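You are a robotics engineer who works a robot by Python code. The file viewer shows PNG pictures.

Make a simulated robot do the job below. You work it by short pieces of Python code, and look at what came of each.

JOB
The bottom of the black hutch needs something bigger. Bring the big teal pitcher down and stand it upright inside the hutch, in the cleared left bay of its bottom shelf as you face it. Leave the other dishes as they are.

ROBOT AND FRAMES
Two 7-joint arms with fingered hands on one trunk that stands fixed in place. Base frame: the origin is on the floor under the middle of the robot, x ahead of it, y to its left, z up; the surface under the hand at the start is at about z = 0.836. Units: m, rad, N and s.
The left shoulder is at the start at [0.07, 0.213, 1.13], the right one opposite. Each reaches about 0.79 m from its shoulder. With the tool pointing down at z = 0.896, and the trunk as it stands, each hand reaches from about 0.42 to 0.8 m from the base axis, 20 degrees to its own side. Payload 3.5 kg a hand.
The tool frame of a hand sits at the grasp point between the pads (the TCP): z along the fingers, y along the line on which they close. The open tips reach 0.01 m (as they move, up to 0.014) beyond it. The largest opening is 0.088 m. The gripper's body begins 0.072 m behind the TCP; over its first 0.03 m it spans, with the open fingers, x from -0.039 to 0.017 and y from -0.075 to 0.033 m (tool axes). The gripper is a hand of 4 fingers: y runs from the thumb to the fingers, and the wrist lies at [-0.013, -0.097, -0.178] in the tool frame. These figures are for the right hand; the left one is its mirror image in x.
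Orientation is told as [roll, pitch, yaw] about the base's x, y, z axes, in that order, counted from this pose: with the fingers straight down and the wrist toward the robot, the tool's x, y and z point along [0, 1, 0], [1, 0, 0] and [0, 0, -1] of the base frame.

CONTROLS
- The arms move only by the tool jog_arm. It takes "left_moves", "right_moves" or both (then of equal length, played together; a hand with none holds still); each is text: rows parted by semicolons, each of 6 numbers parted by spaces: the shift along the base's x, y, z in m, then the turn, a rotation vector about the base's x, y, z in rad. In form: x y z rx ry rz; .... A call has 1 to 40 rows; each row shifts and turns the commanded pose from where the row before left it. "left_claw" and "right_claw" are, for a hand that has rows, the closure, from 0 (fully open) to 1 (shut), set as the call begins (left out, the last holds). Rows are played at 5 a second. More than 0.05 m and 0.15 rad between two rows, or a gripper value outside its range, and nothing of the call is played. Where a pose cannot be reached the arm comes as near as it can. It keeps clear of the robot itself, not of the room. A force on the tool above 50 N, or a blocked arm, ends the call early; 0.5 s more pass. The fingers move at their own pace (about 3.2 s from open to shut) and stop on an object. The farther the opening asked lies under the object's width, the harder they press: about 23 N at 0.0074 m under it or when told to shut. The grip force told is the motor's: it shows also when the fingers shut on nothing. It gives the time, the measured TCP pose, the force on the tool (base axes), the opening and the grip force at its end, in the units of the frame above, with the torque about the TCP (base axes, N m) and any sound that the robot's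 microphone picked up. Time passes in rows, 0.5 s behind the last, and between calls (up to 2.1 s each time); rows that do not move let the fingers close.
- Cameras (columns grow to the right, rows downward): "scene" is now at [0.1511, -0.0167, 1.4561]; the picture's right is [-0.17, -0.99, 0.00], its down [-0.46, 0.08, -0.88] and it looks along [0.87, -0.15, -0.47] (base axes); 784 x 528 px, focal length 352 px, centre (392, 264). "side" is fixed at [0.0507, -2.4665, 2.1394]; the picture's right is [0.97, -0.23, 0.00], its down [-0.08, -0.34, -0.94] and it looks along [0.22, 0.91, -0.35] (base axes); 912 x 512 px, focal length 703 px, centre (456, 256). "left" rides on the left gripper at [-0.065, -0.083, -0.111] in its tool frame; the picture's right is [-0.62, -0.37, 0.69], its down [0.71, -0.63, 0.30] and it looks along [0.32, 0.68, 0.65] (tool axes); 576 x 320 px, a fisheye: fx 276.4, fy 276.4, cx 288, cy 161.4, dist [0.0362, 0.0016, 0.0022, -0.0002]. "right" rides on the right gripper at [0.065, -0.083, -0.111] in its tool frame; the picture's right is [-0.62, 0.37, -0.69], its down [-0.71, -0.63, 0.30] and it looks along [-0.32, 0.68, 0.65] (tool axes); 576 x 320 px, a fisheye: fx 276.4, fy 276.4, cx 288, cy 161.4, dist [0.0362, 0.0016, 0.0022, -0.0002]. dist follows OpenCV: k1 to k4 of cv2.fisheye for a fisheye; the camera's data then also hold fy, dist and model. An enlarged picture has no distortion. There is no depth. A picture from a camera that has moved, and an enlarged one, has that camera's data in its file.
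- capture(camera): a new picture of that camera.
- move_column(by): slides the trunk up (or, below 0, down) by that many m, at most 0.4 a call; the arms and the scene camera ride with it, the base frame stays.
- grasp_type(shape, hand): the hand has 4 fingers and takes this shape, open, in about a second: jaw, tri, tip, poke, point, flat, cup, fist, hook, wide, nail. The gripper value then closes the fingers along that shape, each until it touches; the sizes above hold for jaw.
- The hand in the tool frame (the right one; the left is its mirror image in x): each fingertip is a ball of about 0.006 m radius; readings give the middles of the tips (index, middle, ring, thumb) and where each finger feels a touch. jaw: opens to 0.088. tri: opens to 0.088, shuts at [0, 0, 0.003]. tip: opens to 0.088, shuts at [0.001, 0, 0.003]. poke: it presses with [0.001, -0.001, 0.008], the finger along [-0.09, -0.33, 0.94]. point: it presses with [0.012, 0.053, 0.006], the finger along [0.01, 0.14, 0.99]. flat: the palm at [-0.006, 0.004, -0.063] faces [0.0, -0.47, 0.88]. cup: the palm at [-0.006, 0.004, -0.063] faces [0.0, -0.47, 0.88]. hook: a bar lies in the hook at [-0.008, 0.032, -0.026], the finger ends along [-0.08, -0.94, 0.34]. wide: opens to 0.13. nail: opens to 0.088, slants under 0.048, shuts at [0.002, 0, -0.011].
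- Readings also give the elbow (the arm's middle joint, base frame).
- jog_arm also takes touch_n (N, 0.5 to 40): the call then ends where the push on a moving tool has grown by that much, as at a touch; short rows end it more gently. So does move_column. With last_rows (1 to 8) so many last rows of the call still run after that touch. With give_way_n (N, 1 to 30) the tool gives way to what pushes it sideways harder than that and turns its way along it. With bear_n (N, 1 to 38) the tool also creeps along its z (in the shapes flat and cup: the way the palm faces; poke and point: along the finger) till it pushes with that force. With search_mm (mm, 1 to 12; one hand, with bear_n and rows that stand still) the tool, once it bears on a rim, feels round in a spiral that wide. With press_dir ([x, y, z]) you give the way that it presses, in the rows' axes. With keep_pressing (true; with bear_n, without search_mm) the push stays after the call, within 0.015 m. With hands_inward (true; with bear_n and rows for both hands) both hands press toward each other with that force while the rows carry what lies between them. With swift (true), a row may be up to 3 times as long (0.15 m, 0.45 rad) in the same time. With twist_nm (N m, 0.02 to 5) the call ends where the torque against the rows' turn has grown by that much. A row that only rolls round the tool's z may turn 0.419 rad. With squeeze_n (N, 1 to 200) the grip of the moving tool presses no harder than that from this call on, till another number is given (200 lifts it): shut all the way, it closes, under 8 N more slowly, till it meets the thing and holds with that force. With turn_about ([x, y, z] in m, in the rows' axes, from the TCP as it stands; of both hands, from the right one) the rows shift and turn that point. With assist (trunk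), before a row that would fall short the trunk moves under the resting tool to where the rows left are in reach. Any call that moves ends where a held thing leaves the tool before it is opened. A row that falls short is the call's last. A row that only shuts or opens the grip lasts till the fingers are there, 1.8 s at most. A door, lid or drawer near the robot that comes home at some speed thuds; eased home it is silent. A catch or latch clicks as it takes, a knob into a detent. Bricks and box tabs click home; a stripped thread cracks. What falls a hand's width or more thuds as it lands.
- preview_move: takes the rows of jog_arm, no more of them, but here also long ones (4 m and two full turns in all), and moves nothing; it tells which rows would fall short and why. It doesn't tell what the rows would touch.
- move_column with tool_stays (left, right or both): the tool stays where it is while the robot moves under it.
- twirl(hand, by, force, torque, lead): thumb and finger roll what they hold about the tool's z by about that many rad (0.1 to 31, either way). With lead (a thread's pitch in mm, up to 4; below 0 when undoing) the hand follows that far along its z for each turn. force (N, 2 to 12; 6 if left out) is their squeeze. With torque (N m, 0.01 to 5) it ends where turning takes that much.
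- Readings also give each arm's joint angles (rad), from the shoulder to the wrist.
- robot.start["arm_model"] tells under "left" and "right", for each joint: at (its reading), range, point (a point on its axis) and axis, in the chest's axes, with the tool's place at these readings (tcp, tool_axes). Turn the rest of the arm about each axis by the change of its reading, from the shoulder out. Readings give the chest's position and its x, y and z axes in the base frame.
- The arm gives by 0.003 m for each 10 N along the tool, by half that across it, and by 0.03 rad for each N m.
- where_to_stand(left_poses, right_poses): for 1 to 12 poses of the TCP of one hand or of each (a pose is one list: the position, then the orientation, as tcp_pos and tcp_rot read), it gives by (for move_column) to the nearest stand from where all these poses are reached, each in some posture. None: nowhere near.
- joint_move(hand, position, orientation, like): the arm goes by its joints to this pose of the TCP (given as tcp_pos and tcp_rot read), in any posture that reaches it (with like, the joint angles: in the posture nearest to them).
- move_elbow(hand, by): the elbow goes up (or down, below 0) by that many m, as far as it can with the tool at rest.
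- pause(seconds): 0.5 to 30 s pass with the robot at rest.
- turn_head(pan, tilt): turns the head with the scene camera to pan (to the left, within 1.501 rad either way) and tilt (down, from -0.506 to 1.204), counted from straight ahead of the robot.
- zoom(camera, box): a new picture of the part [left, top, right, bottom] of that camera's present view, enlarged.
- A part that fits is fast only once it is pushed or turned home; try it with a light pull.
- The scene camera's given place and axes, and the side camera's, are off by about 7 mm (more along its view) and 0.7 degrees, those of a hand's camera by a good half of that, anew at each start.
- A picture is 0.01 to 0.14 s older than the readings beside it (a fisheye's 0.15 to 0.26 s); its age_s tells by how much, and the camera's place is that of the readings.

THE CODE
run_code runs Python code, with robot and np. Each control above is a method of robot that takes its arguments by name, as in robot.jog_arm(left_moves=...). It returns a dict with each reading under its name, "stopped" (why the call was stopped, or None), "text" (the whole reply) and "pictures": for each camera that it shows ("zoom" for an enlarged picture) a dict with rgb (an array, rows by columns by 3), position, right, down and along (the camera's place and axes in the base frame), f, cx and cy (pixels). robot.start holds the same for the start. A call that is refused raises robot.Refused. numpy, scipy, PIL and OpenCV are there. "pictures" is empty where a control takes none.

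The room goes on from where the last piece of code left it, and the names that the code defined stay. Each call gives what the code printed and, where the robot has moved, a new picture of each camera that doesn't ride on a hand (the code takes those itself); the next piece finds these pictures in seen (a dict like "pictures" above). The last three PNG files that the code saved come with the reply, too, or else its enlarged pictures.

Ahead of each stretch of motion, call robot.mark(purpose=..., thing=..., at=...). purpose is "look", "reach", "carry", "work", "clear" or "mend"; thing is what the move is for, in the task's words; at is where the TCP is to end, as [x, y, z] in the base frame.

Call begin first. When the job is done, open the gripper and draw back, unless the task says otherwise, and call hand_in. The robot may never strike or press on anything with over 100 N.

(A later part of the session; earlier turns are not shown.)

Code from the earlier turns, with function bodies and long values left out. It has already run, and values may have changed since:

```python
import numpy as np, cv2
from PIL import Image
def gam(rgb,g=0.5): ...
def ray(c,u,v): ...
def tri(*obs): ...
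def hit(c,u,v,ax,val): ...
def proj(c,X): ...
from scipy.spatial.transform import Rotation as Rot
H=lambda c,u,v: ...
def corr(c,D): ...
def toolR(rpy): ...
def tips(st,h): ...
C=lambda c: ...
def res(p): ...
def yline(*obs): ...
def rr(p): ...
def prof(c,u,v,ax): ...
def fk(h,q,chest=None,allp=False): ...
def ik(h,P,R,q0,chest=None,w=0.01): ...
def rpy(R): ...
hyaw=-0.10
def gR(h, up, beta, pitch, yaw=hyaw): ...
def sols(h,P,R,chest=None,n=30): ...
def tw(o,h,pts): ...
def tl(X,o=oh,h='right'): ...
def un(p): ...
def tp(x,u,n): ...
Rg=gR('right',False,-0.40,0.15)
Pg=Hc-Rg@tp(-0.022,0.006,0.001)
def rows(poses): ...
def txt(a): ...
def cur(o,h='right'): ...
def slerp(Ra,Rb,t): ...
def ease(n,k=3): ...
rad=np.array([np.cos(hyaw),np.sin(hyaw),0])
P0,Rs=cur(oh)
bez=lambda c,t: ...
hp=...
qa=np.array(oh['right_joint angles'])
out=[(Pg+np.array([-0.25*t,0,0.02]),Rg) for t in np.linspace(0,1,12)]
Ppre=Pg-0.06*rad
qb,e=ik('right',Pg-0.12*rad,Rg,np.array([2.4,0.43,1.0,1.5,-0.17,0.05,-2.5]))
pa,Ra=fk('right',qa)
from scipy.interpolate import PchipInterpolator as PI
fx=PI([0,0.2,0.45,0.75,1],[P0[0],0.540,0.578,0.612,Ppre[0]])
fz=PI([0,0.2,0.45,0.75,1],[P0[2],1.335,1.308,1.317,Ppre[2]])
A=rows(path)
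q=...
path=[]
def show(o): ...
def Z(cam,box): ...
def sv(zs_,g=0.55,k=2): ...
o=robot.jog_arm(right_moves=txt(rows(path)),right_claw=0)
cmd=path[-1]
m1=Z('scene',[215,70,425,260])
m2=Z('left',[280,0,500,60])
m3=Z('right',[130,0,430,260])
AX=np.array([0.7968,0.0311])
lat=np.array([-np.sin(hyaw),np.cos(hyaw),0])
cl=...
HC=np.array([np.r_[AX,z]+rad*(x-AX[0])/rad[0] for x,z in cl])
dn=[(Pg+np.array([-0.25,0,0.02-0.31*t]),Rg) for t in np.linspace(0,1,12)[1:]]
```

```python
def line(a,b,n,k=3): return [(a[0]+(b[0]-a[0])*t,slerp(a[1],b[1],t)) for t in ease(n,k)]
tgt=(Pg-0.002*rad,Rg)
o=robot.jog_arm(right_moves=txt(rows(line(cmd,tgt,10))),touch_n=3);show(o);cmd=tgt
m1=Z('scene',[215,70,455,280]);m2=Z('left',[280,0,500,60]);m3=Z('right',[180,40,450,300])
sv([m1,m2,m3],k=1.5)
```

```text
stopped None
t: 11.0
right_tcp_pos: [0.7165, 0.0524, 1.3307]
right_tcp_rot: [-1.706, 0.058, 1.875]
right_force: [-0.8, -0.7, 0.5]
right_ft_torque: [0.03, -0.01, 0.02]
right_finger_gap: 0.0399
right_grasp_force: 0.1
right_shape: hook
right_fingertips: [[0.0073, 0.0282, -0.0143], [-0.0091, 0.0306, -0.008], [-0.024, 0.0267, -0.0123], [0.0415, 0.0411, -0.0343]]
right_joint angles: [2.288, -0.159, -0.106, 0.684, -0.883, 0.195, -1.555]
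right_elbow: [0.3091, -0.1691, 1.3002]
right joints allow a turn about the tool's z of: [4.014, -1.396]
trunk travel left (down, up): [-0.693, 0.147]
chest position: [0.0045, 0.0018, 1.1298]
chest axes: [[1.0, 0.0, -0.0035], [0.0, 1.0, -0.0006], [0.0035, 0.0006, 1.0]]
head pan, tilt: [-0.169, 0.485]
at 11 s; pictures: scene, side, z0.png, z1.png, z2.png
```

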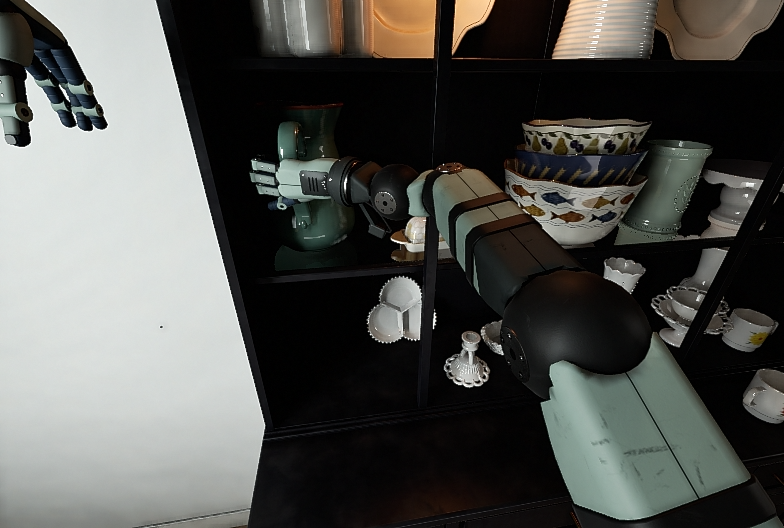

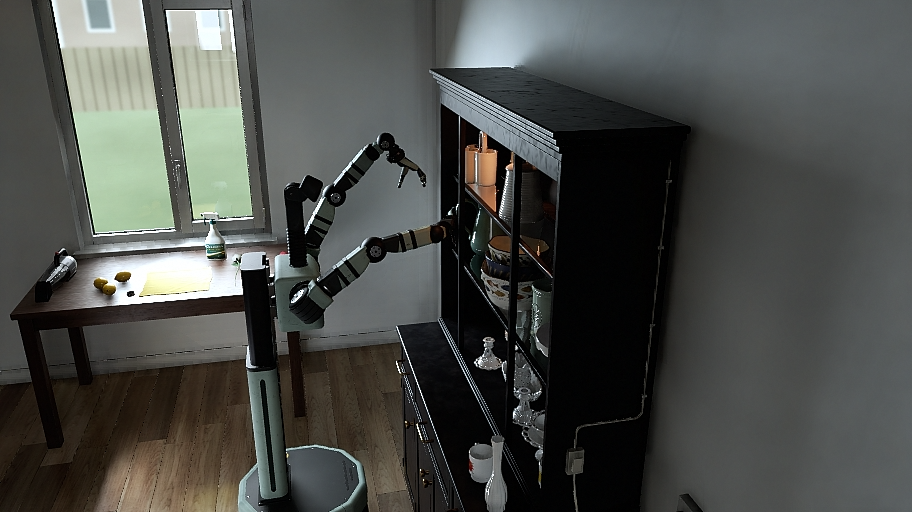

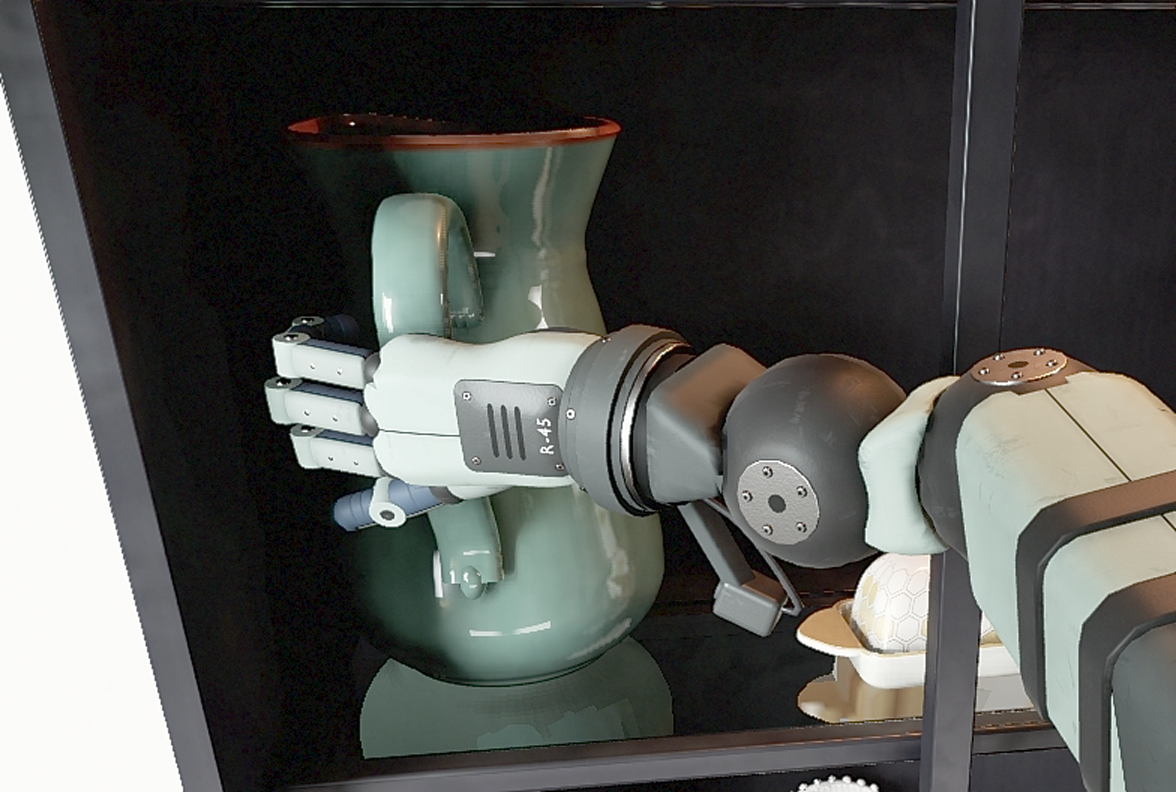

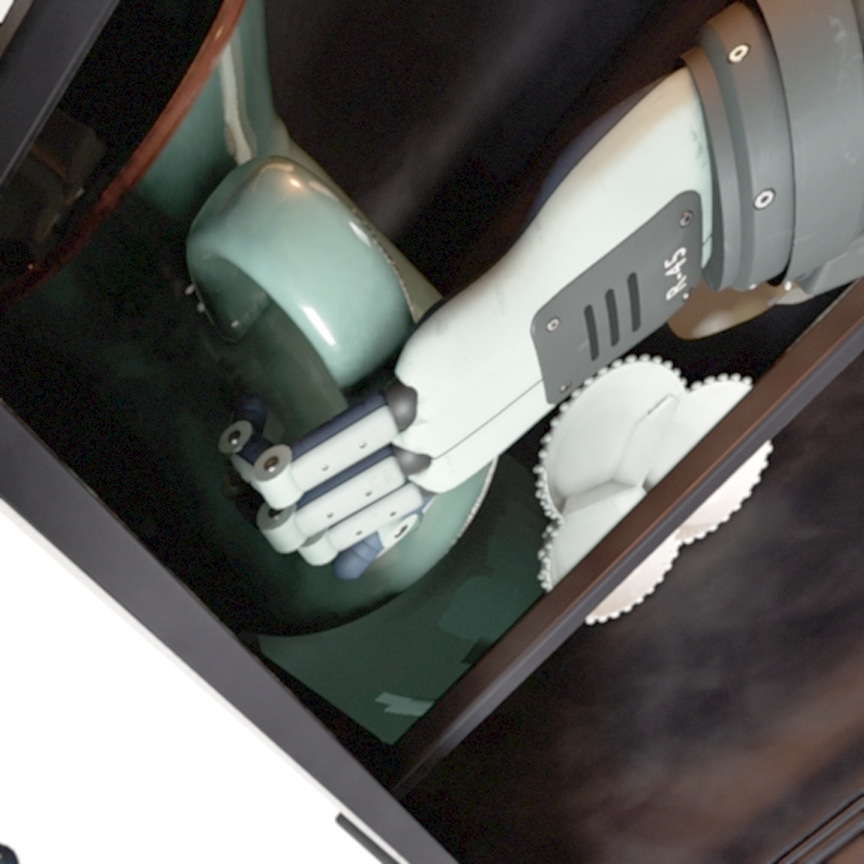

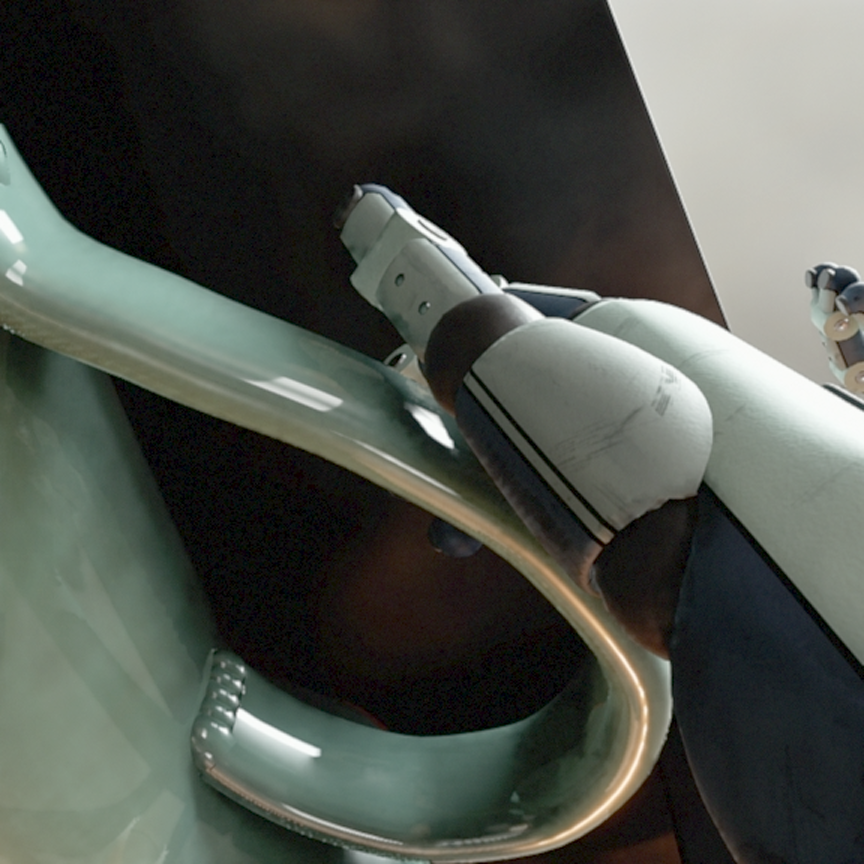

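```python
tgt=(Pg+0.0005*rad,Rg)
o=robot.jog_arm(right_moves=txt(rows(line(cmd,tgt,7,1))),right_claw=0.6);show(o);cmd=tgt
print([un(t) for t in o['right_fingertips']])
m1=Z('scene',[215,70,455,280]);m2=Z('left',[280,0,500,60]);m3=Z('right',[180,40,450,300])
sv([m1,m2,m3],k=1.5)
```

```text
stopped None
t: 14.3
right_tcp_pos: [0.7184, 0.0527, 1.3301]
right_tcp_rot: [-1.706, 0.058, 1.875]
right_force: [0.0, 0.3, -0.4]
right_ft_torque: [-0.02, 0.01, 0.04]
right_finger_gap: 0.0161
right_grasp_force: 0.1
right_shape: hook
right_fingertips: [[0.0062, 0.0078, -0.031], [-0.0089, 0.0082, -0.0278], [-0.0234, 0.005, -0.0326], [0.0415, 0.0411, -0.0343]]
right_joint angles: [2.279, -0.159, -0.106, 0.668, -0.881, 0.19, -1.552]
right_elbow: [0.3113, -0.1661, 1.2994]
right joints allow a turn about the tool's z of: [4.014, -1.396]
trunk travel left (down, up): [-0.693, 0.147]
chest position: [0.0045, 0.0018, 1.1298]
chest axes: [[1.0, 0.0, -0.0035], [0.0, 1.0, -0.0005], [0.0035, 0.0005, 1.0]]
head pan, tilt: [-0.169, 0.485]
[array([0.0184, 0.0264]), array([0.0203, 0.0291]), array([0.0152, 0.0263]), array([0.0462, 0.0078])]
at 14 s; pictures: scene, side, z0.png, z1.png, z2.png
```

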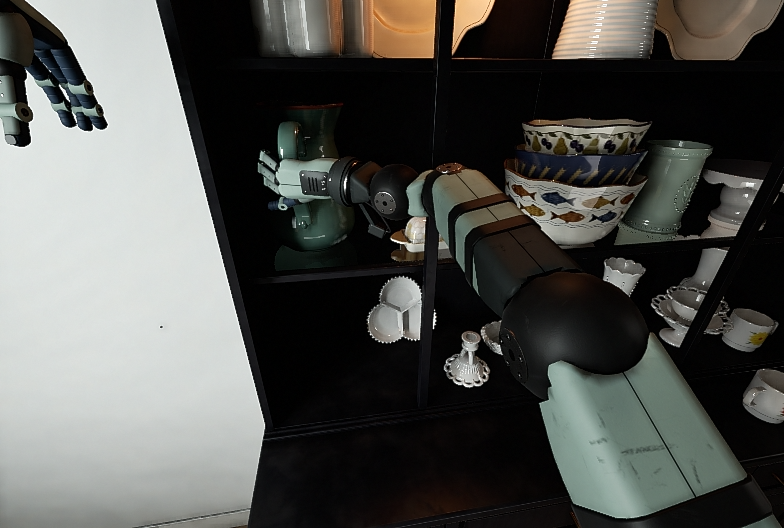

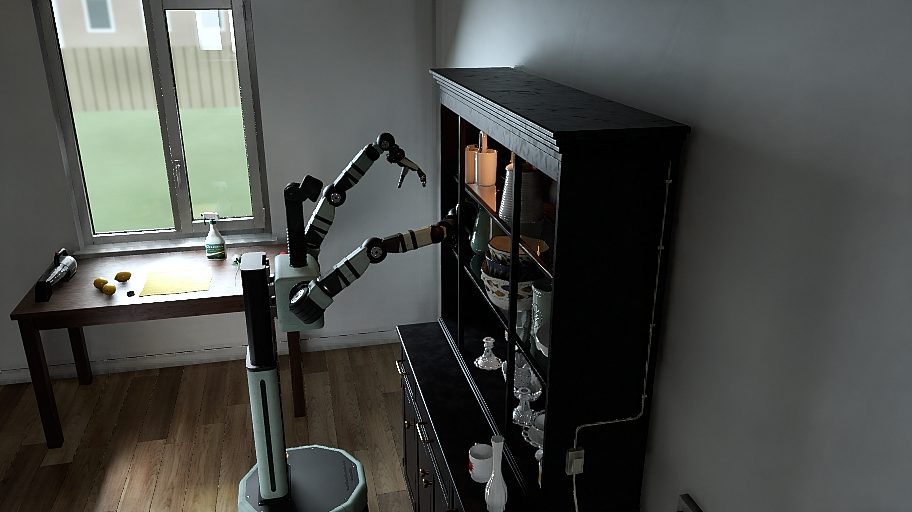

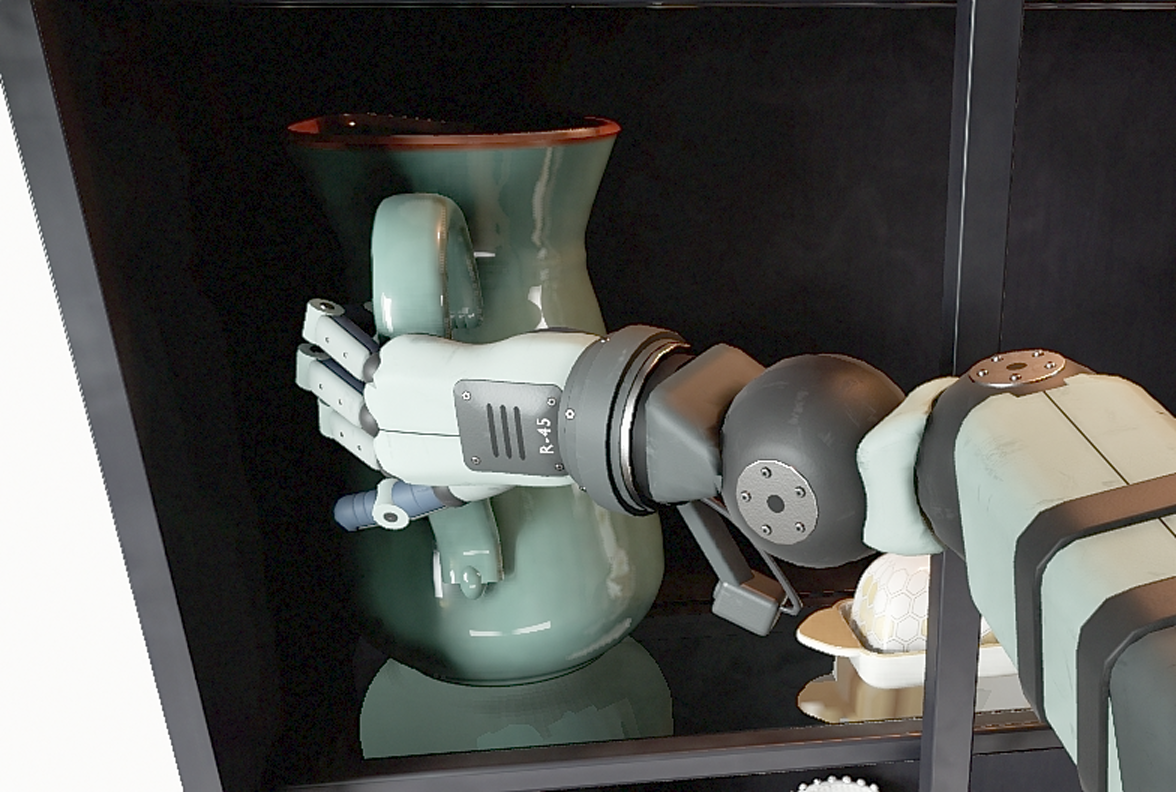

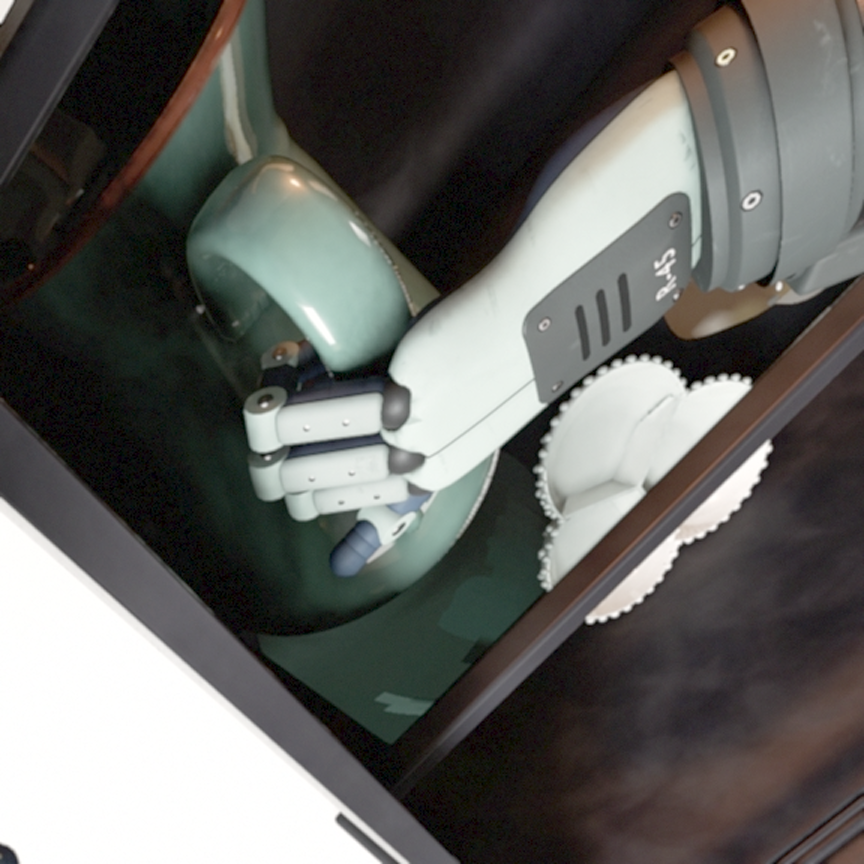

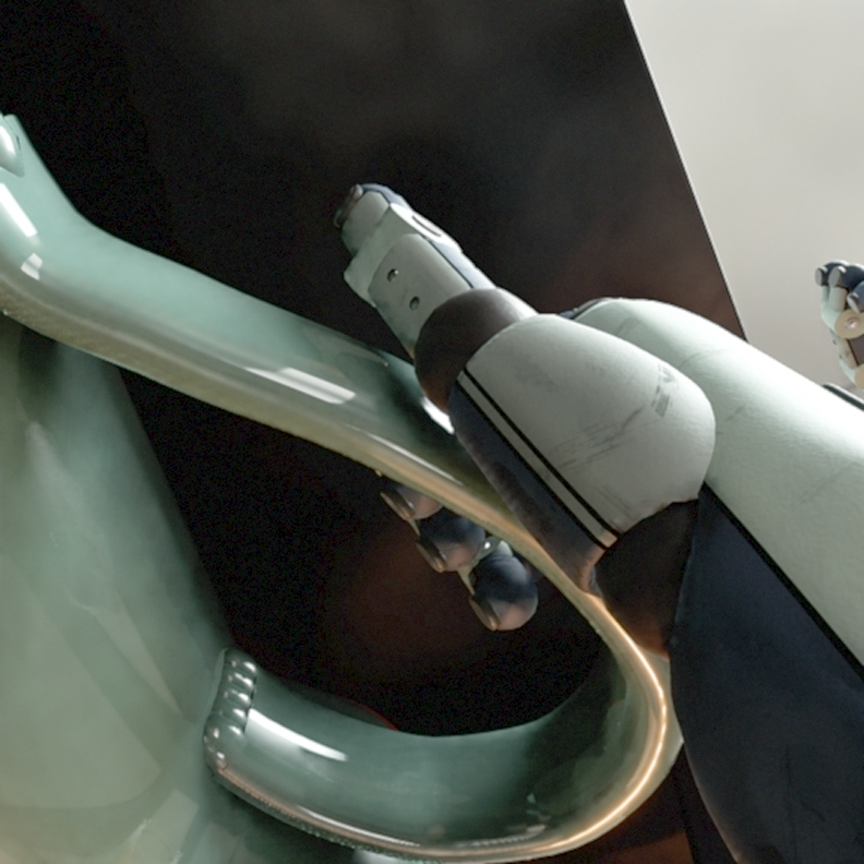

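```python
tgt=(Pg+0.0015*rad,Rg)
o=robot.jog_arm(right_moves=txt(rows(line(cmd,tgt,6,1))),right_claw=1.0);show(o);cmd=tgt
print([un(t) for t in o['right_fingertips']])
m1=Z('scene',[215,70,455,280]);m2=Z('left',[280,0,500,60]);m3=Z('right',[180,40,450,300])
sv([m1,m2,m3],k=1.5)
og=o;g1,g2,g3=m1,m2,m3
```

```text
stopped None
t: 16.6
right_tcp_pos: [0.7207, 0.0533, 1.3298]
right_tcp_rot: [-1.7, 0.057, 1.874]
right_force: [1.8, 0.3, 0.7]
right_ft_torque: [-0.05, 0.18, 0.04]
right_finger_gap: 0.0009
right_grasp_force: 22.5
right_shape: hook
right_fingertips: [[0.0064, 0.0009, -0.0428], [-0.0078, -0.0001, -0.0473], [-0.0225, -0.001, -0.0494], [0.0406, 0.0407, -0.0357]]
right_touch: [[0.0068, 0.0018, -0.0462], [-0.0077, 0.0019, -0.0508], [-0.0226, 0.0003, -0.0529], [0.0223, 0.0017, -0.0528]]
right_joint angles: [2.271, -0.157, -0.105, 0.651, -0.881, 0.178, -1.543]
right_elbow: [0.3118, -0.1732, 1.2989]
right joints allow a turn about the tool's z of: [4.014, -1.396]
trunk travel left (down, up): [-0.693, 0.147]
chest position: [0.0055, 0.0011, 1.1305]
chest axes: [[1.0, 0.0, -0.0043], [0.0, 1.0, -0.0006], [0.0043, 0.0006, 1.0]]
head pan, tilt: [-0.169, 0.485]
[array([0.0068, 0.0193]), array([0.0038, 0.0158]), array([0.002 , 0.0144]), array([0.0452, 0.0068])]
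at 17 s; pictures: scene, side, z0.png, z1.png, z2.png
```

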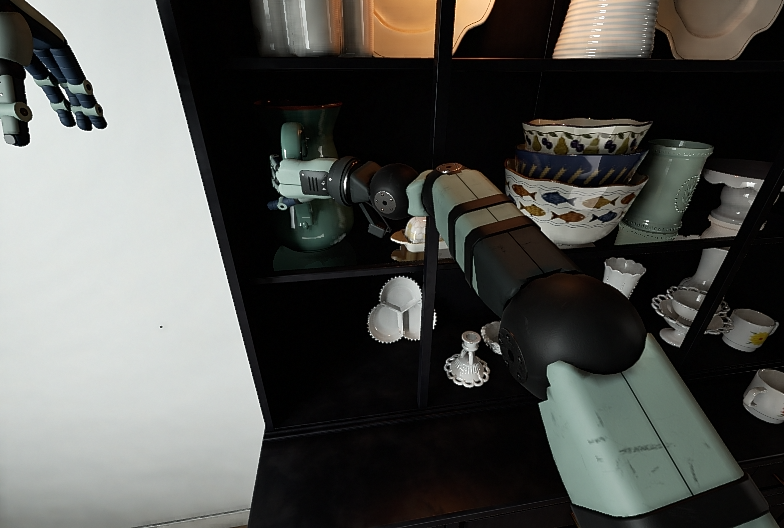

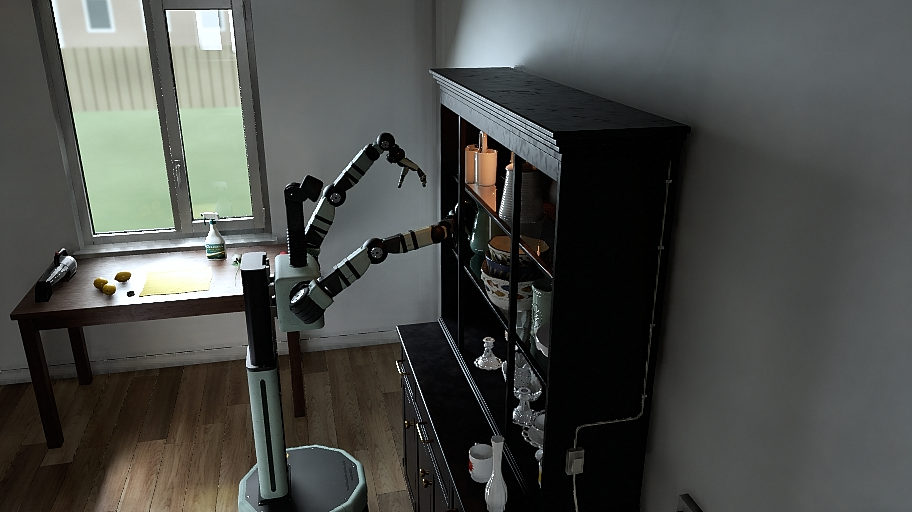

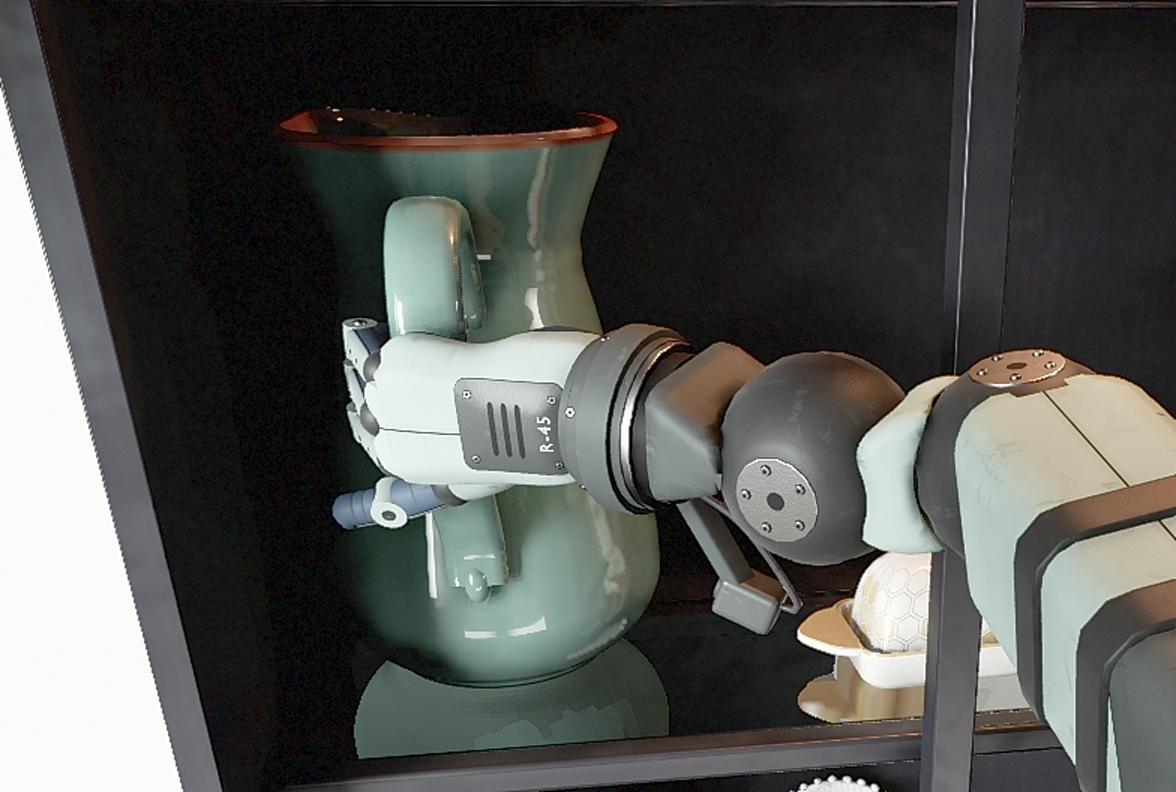

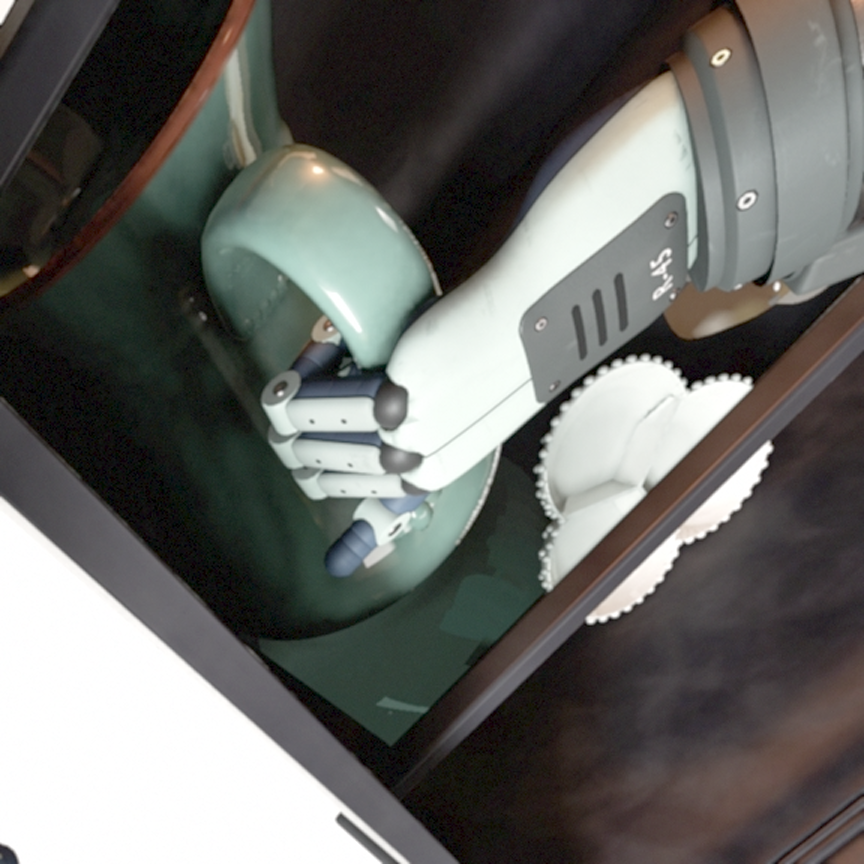

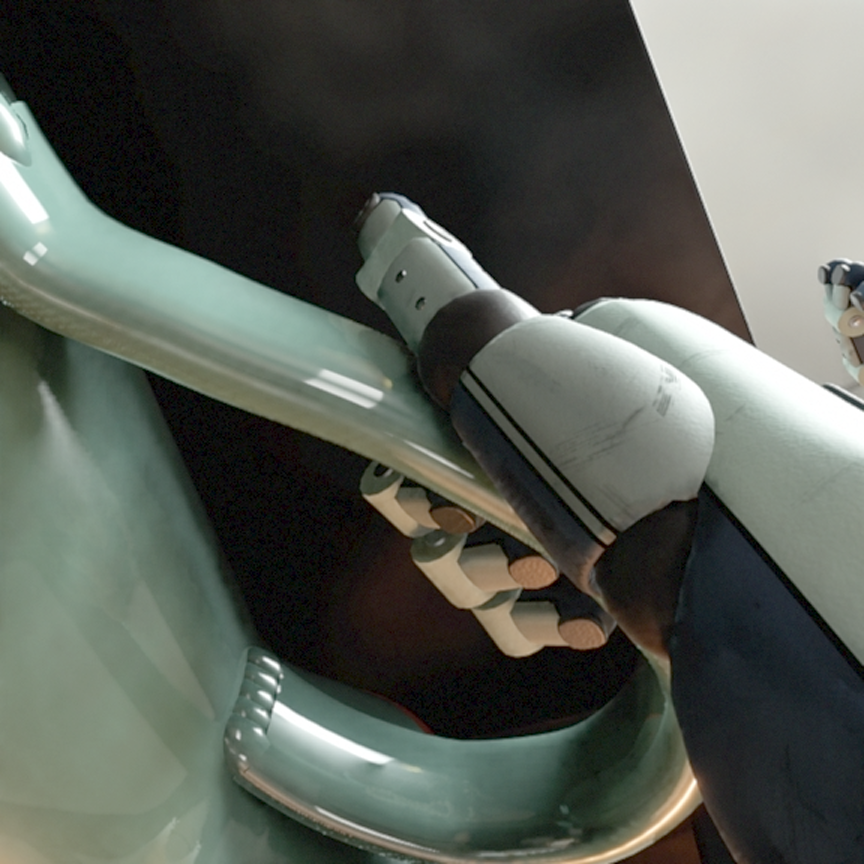

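```python
gpt=tp(-0.005,0.004,0.008)
def about(pose,d,rv):
    R=Rot.from_rotvec(rv).as_matrix()@pose[1];return (pose[0]+pose[1]@gpt+np.array(d)-R@gpt,R)
robot.mark(purpose='carry',thing='big teal pitcher',at=[0.697,0.042,1.02])
tgt=about(cmd,[-0.008,-0.002,0.016],[0,-0.03,0])
o=robot.jog_arm(right_moves=txt(np.vstack([rows(line(cmd,tgt,6,2))])));show(o);cmd=tgt
print([un(t) for t in o['right_fingertips']])
m1=Z('scene',[215,70,455,280]);m2=Z('side',[435,185,515,275]);m3=Z('right',[180,40,450,300])
sv([m1,m2,m3],k=1.5)
```

```text
stopped None
t: 18.3
right_tcp_pos: [0.7139, 0.051, 1.3449]
right_tcp_rot: [-1.718, 0.056, 1.865]
right_force: [0.1, 0.4, -11.6]
right_ft_torque: [0.14, 0.61, 0.03]
right_finger_gap: 0.0
right_grasp_force: 22.9
right_shape: hook
right_fingertips: [[0.0055, -0.0001, -0.0462], [-0.008, -0.0001, -0.0476], [-0.0213, -0.0021, -0.0472], [0.0445, 0.0413, -0.0379]]
right_touch: [[0.007, 0.0017, -0.0492], [-0.0078, 0.0004, -0.0496], [-0.0238, -0.0009, -0.0508], [0.0251, 0.0017, -0.0549]]
right_joint angles: [2.33, -0.161, -0.108, 0.714, -0.881, 0.204, -1.55]
right_elbow: [0.3041, -0.1697, 1.309]
right joints allow a turn about the tool's z of: [4.014, -1.396]
trunk travel left (down, up): [-0.693, 0.147]
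chest position: [0.0066, -0.0001, 1.1295]
chest axes: [[1.0, 0.0, -0.0056], [0.0, 1.0, -0.0006], [0.0056, 0.0006, 1.0]]
head pan, tilt: [-0.169, 0.485]
[array([0.0043, 0.0167]), array([0.0036, 0.0155]), array([0.0021, 0.0168]), array([0.0447, 0.0046])]
at 18 s; pictures: scene, side, z0.png, z1.png, z2.png
```

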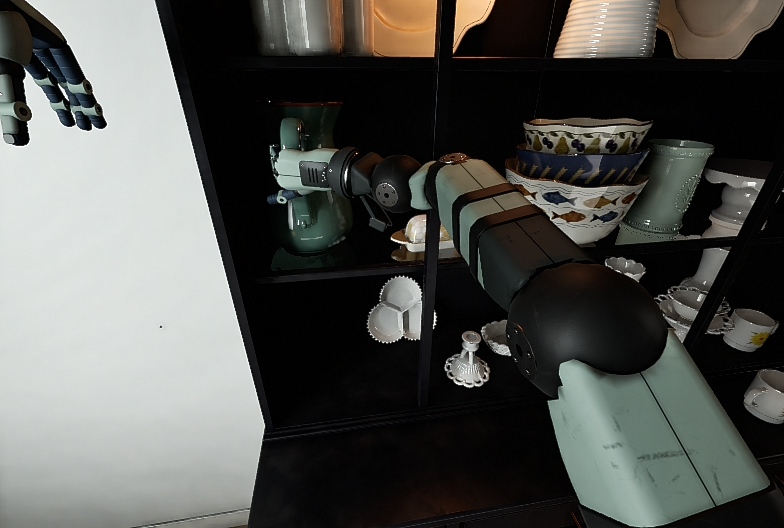

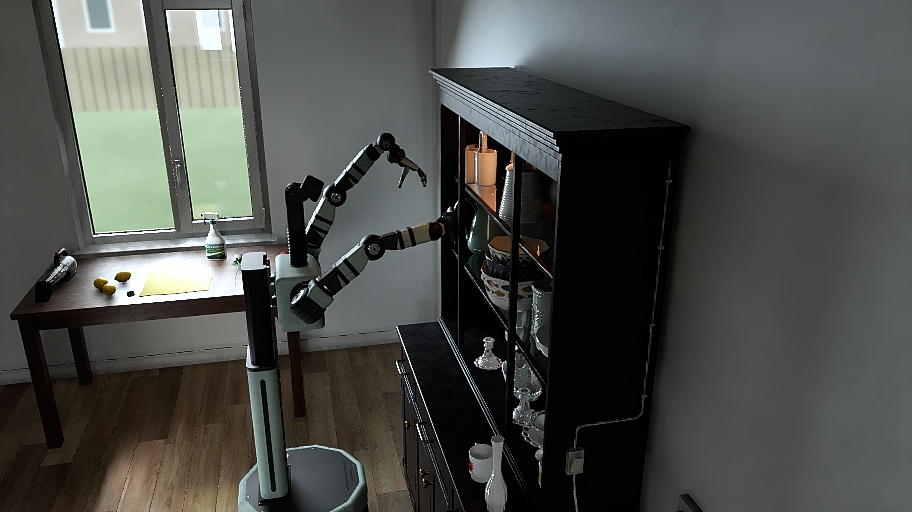

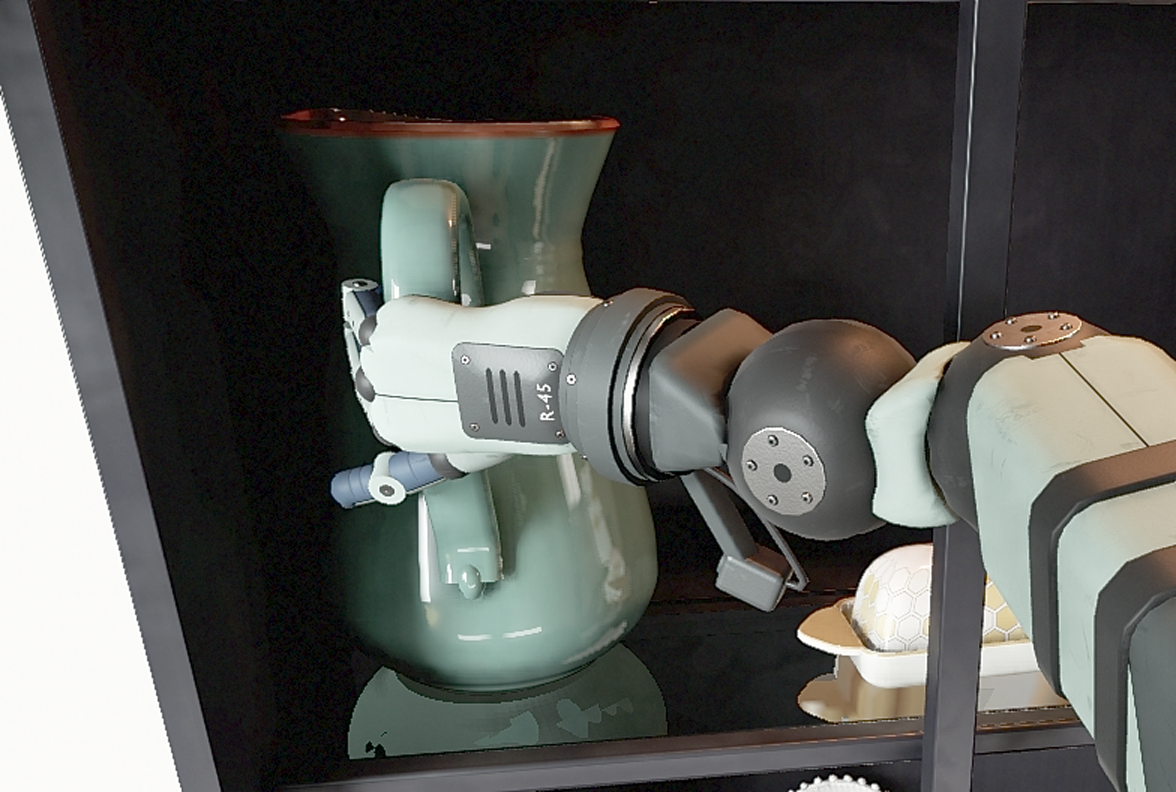

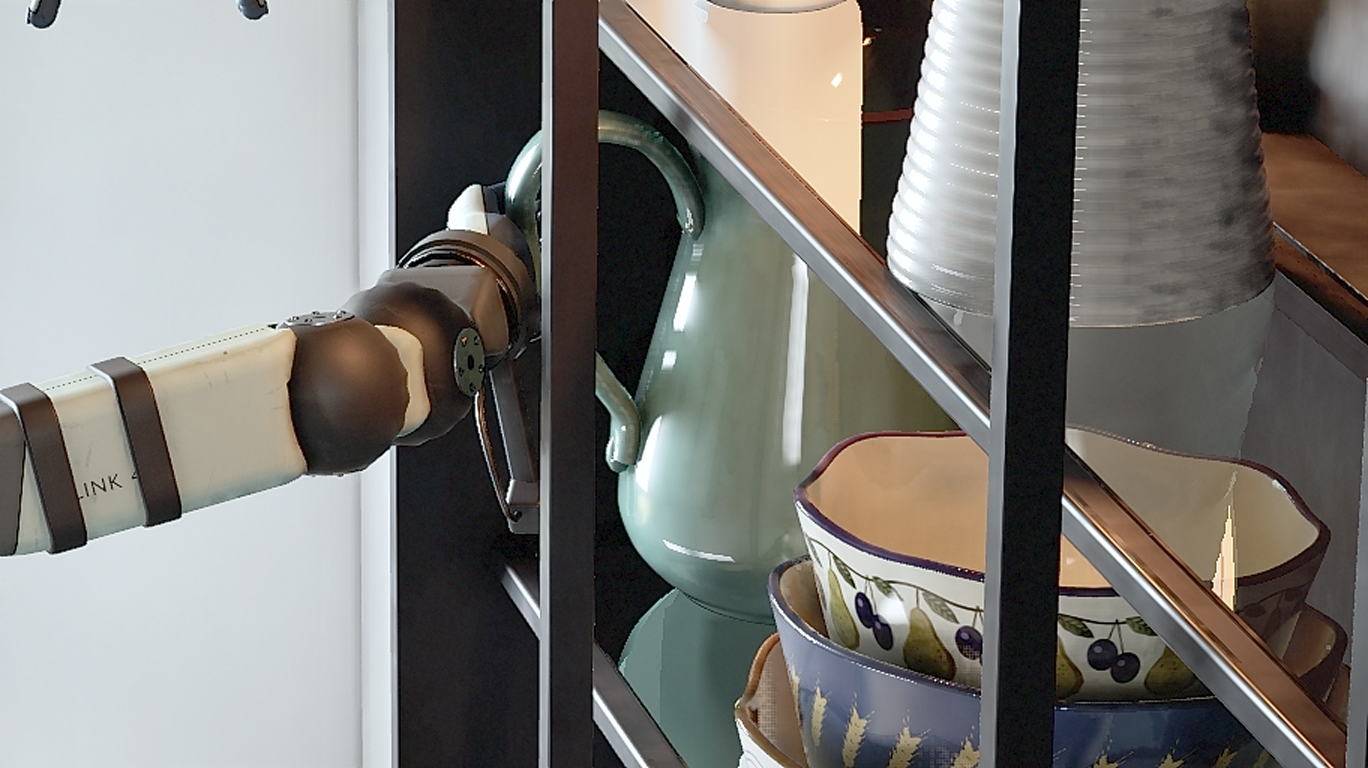

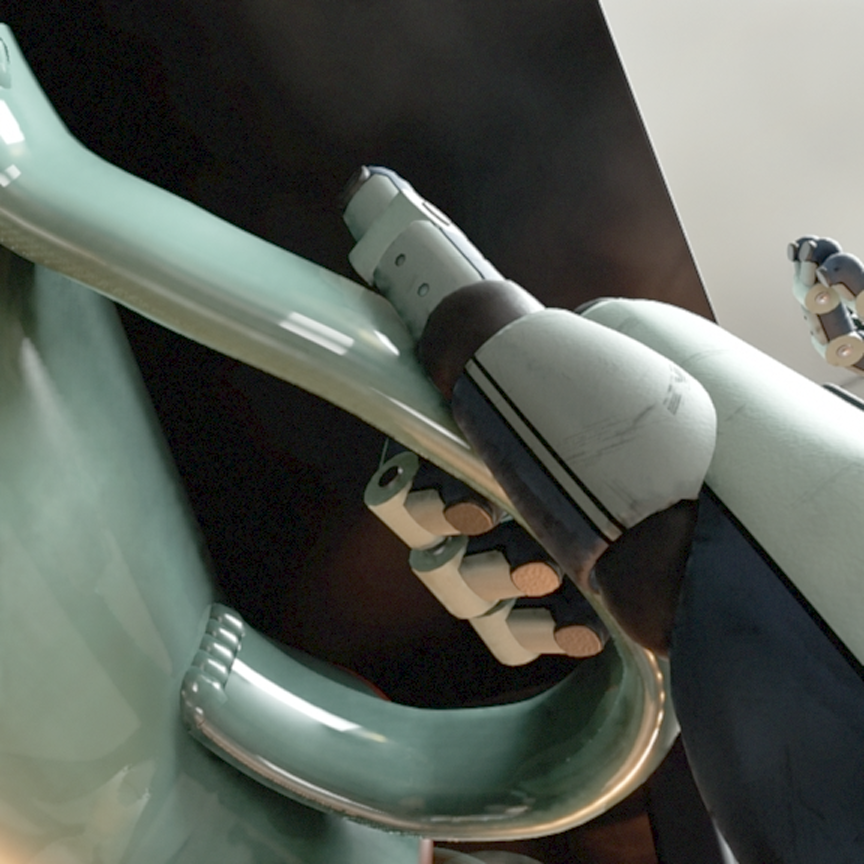

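```python
tgt=about(cmd,[-0.010,-0.003,0.010],[0,-0.06,0])
o=robot.jog_arm(right_moves=txt(np.vstack([rows(line(cmd,tgt,6,2))])));show(o);cmd=tgt
print([un(t) for t in o['right_fingertips']])
m1=Z('scene',[215,60,455,280]);m2=Z('side',[435,185,515,275]);m3=Z('right',[180,40,450,300])
sv([m1,m2,m3],k=1.5)
```

```text
stopped None
t: 20.1
right_tcp_pos: [0.7038, 0.0483, 1.3595]
right_tcp_rot: [-1.786, 0.081, 1.862]
right_force: [0.2, 0.5, -12.6]
right_ft_torque: [0.17, 0.86, -0.01]
right_finger_gap: 0.0
right_grasp_force: 22.9
right_shape: hook
right_fingertips: [[0.0061, -0.0002, -0.0458], [-0.0078, -0.0009, -0.0464], [-0.0229, -0.0028, -0.0467], [0.0423, 0.0419, -0.038]]
right_touch: [[0.0071, 0.0013, -0.0491], [-0.0078, 0.0005, -0.0493], [-0.0234, -0.0019, -0.0506], [0.0246, 0.002, -0.0561]]
right_joint angles: [2.388, -0.169, -0.127, 0.801, -0.902, 0.278, -1.621]
right_elbow: [0.2909, -0.1657, 1.321]
right joints allow a turn about the tool's z of: [4.014, -0.698]
trunk travel left (down, up): [-0.693, 0.147]
chest position: [0.0068, -0.0001, 1.1295]
chest axes: [[1.0, 0.0, -0.0058], [0.0, 1.0, -0.0006], [0.0058, 0.0006, 1.0]]
head pan, tilt: [-0.169, 0.485]
[array([0.0044, 0.0171]), array([0.0035, 0.0169]), array([0.0017, 0.0176]), array([0.0452, 0.0042])]
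at 20 s; pictures: scene, side, z0.png, z1.png, z2.png
```

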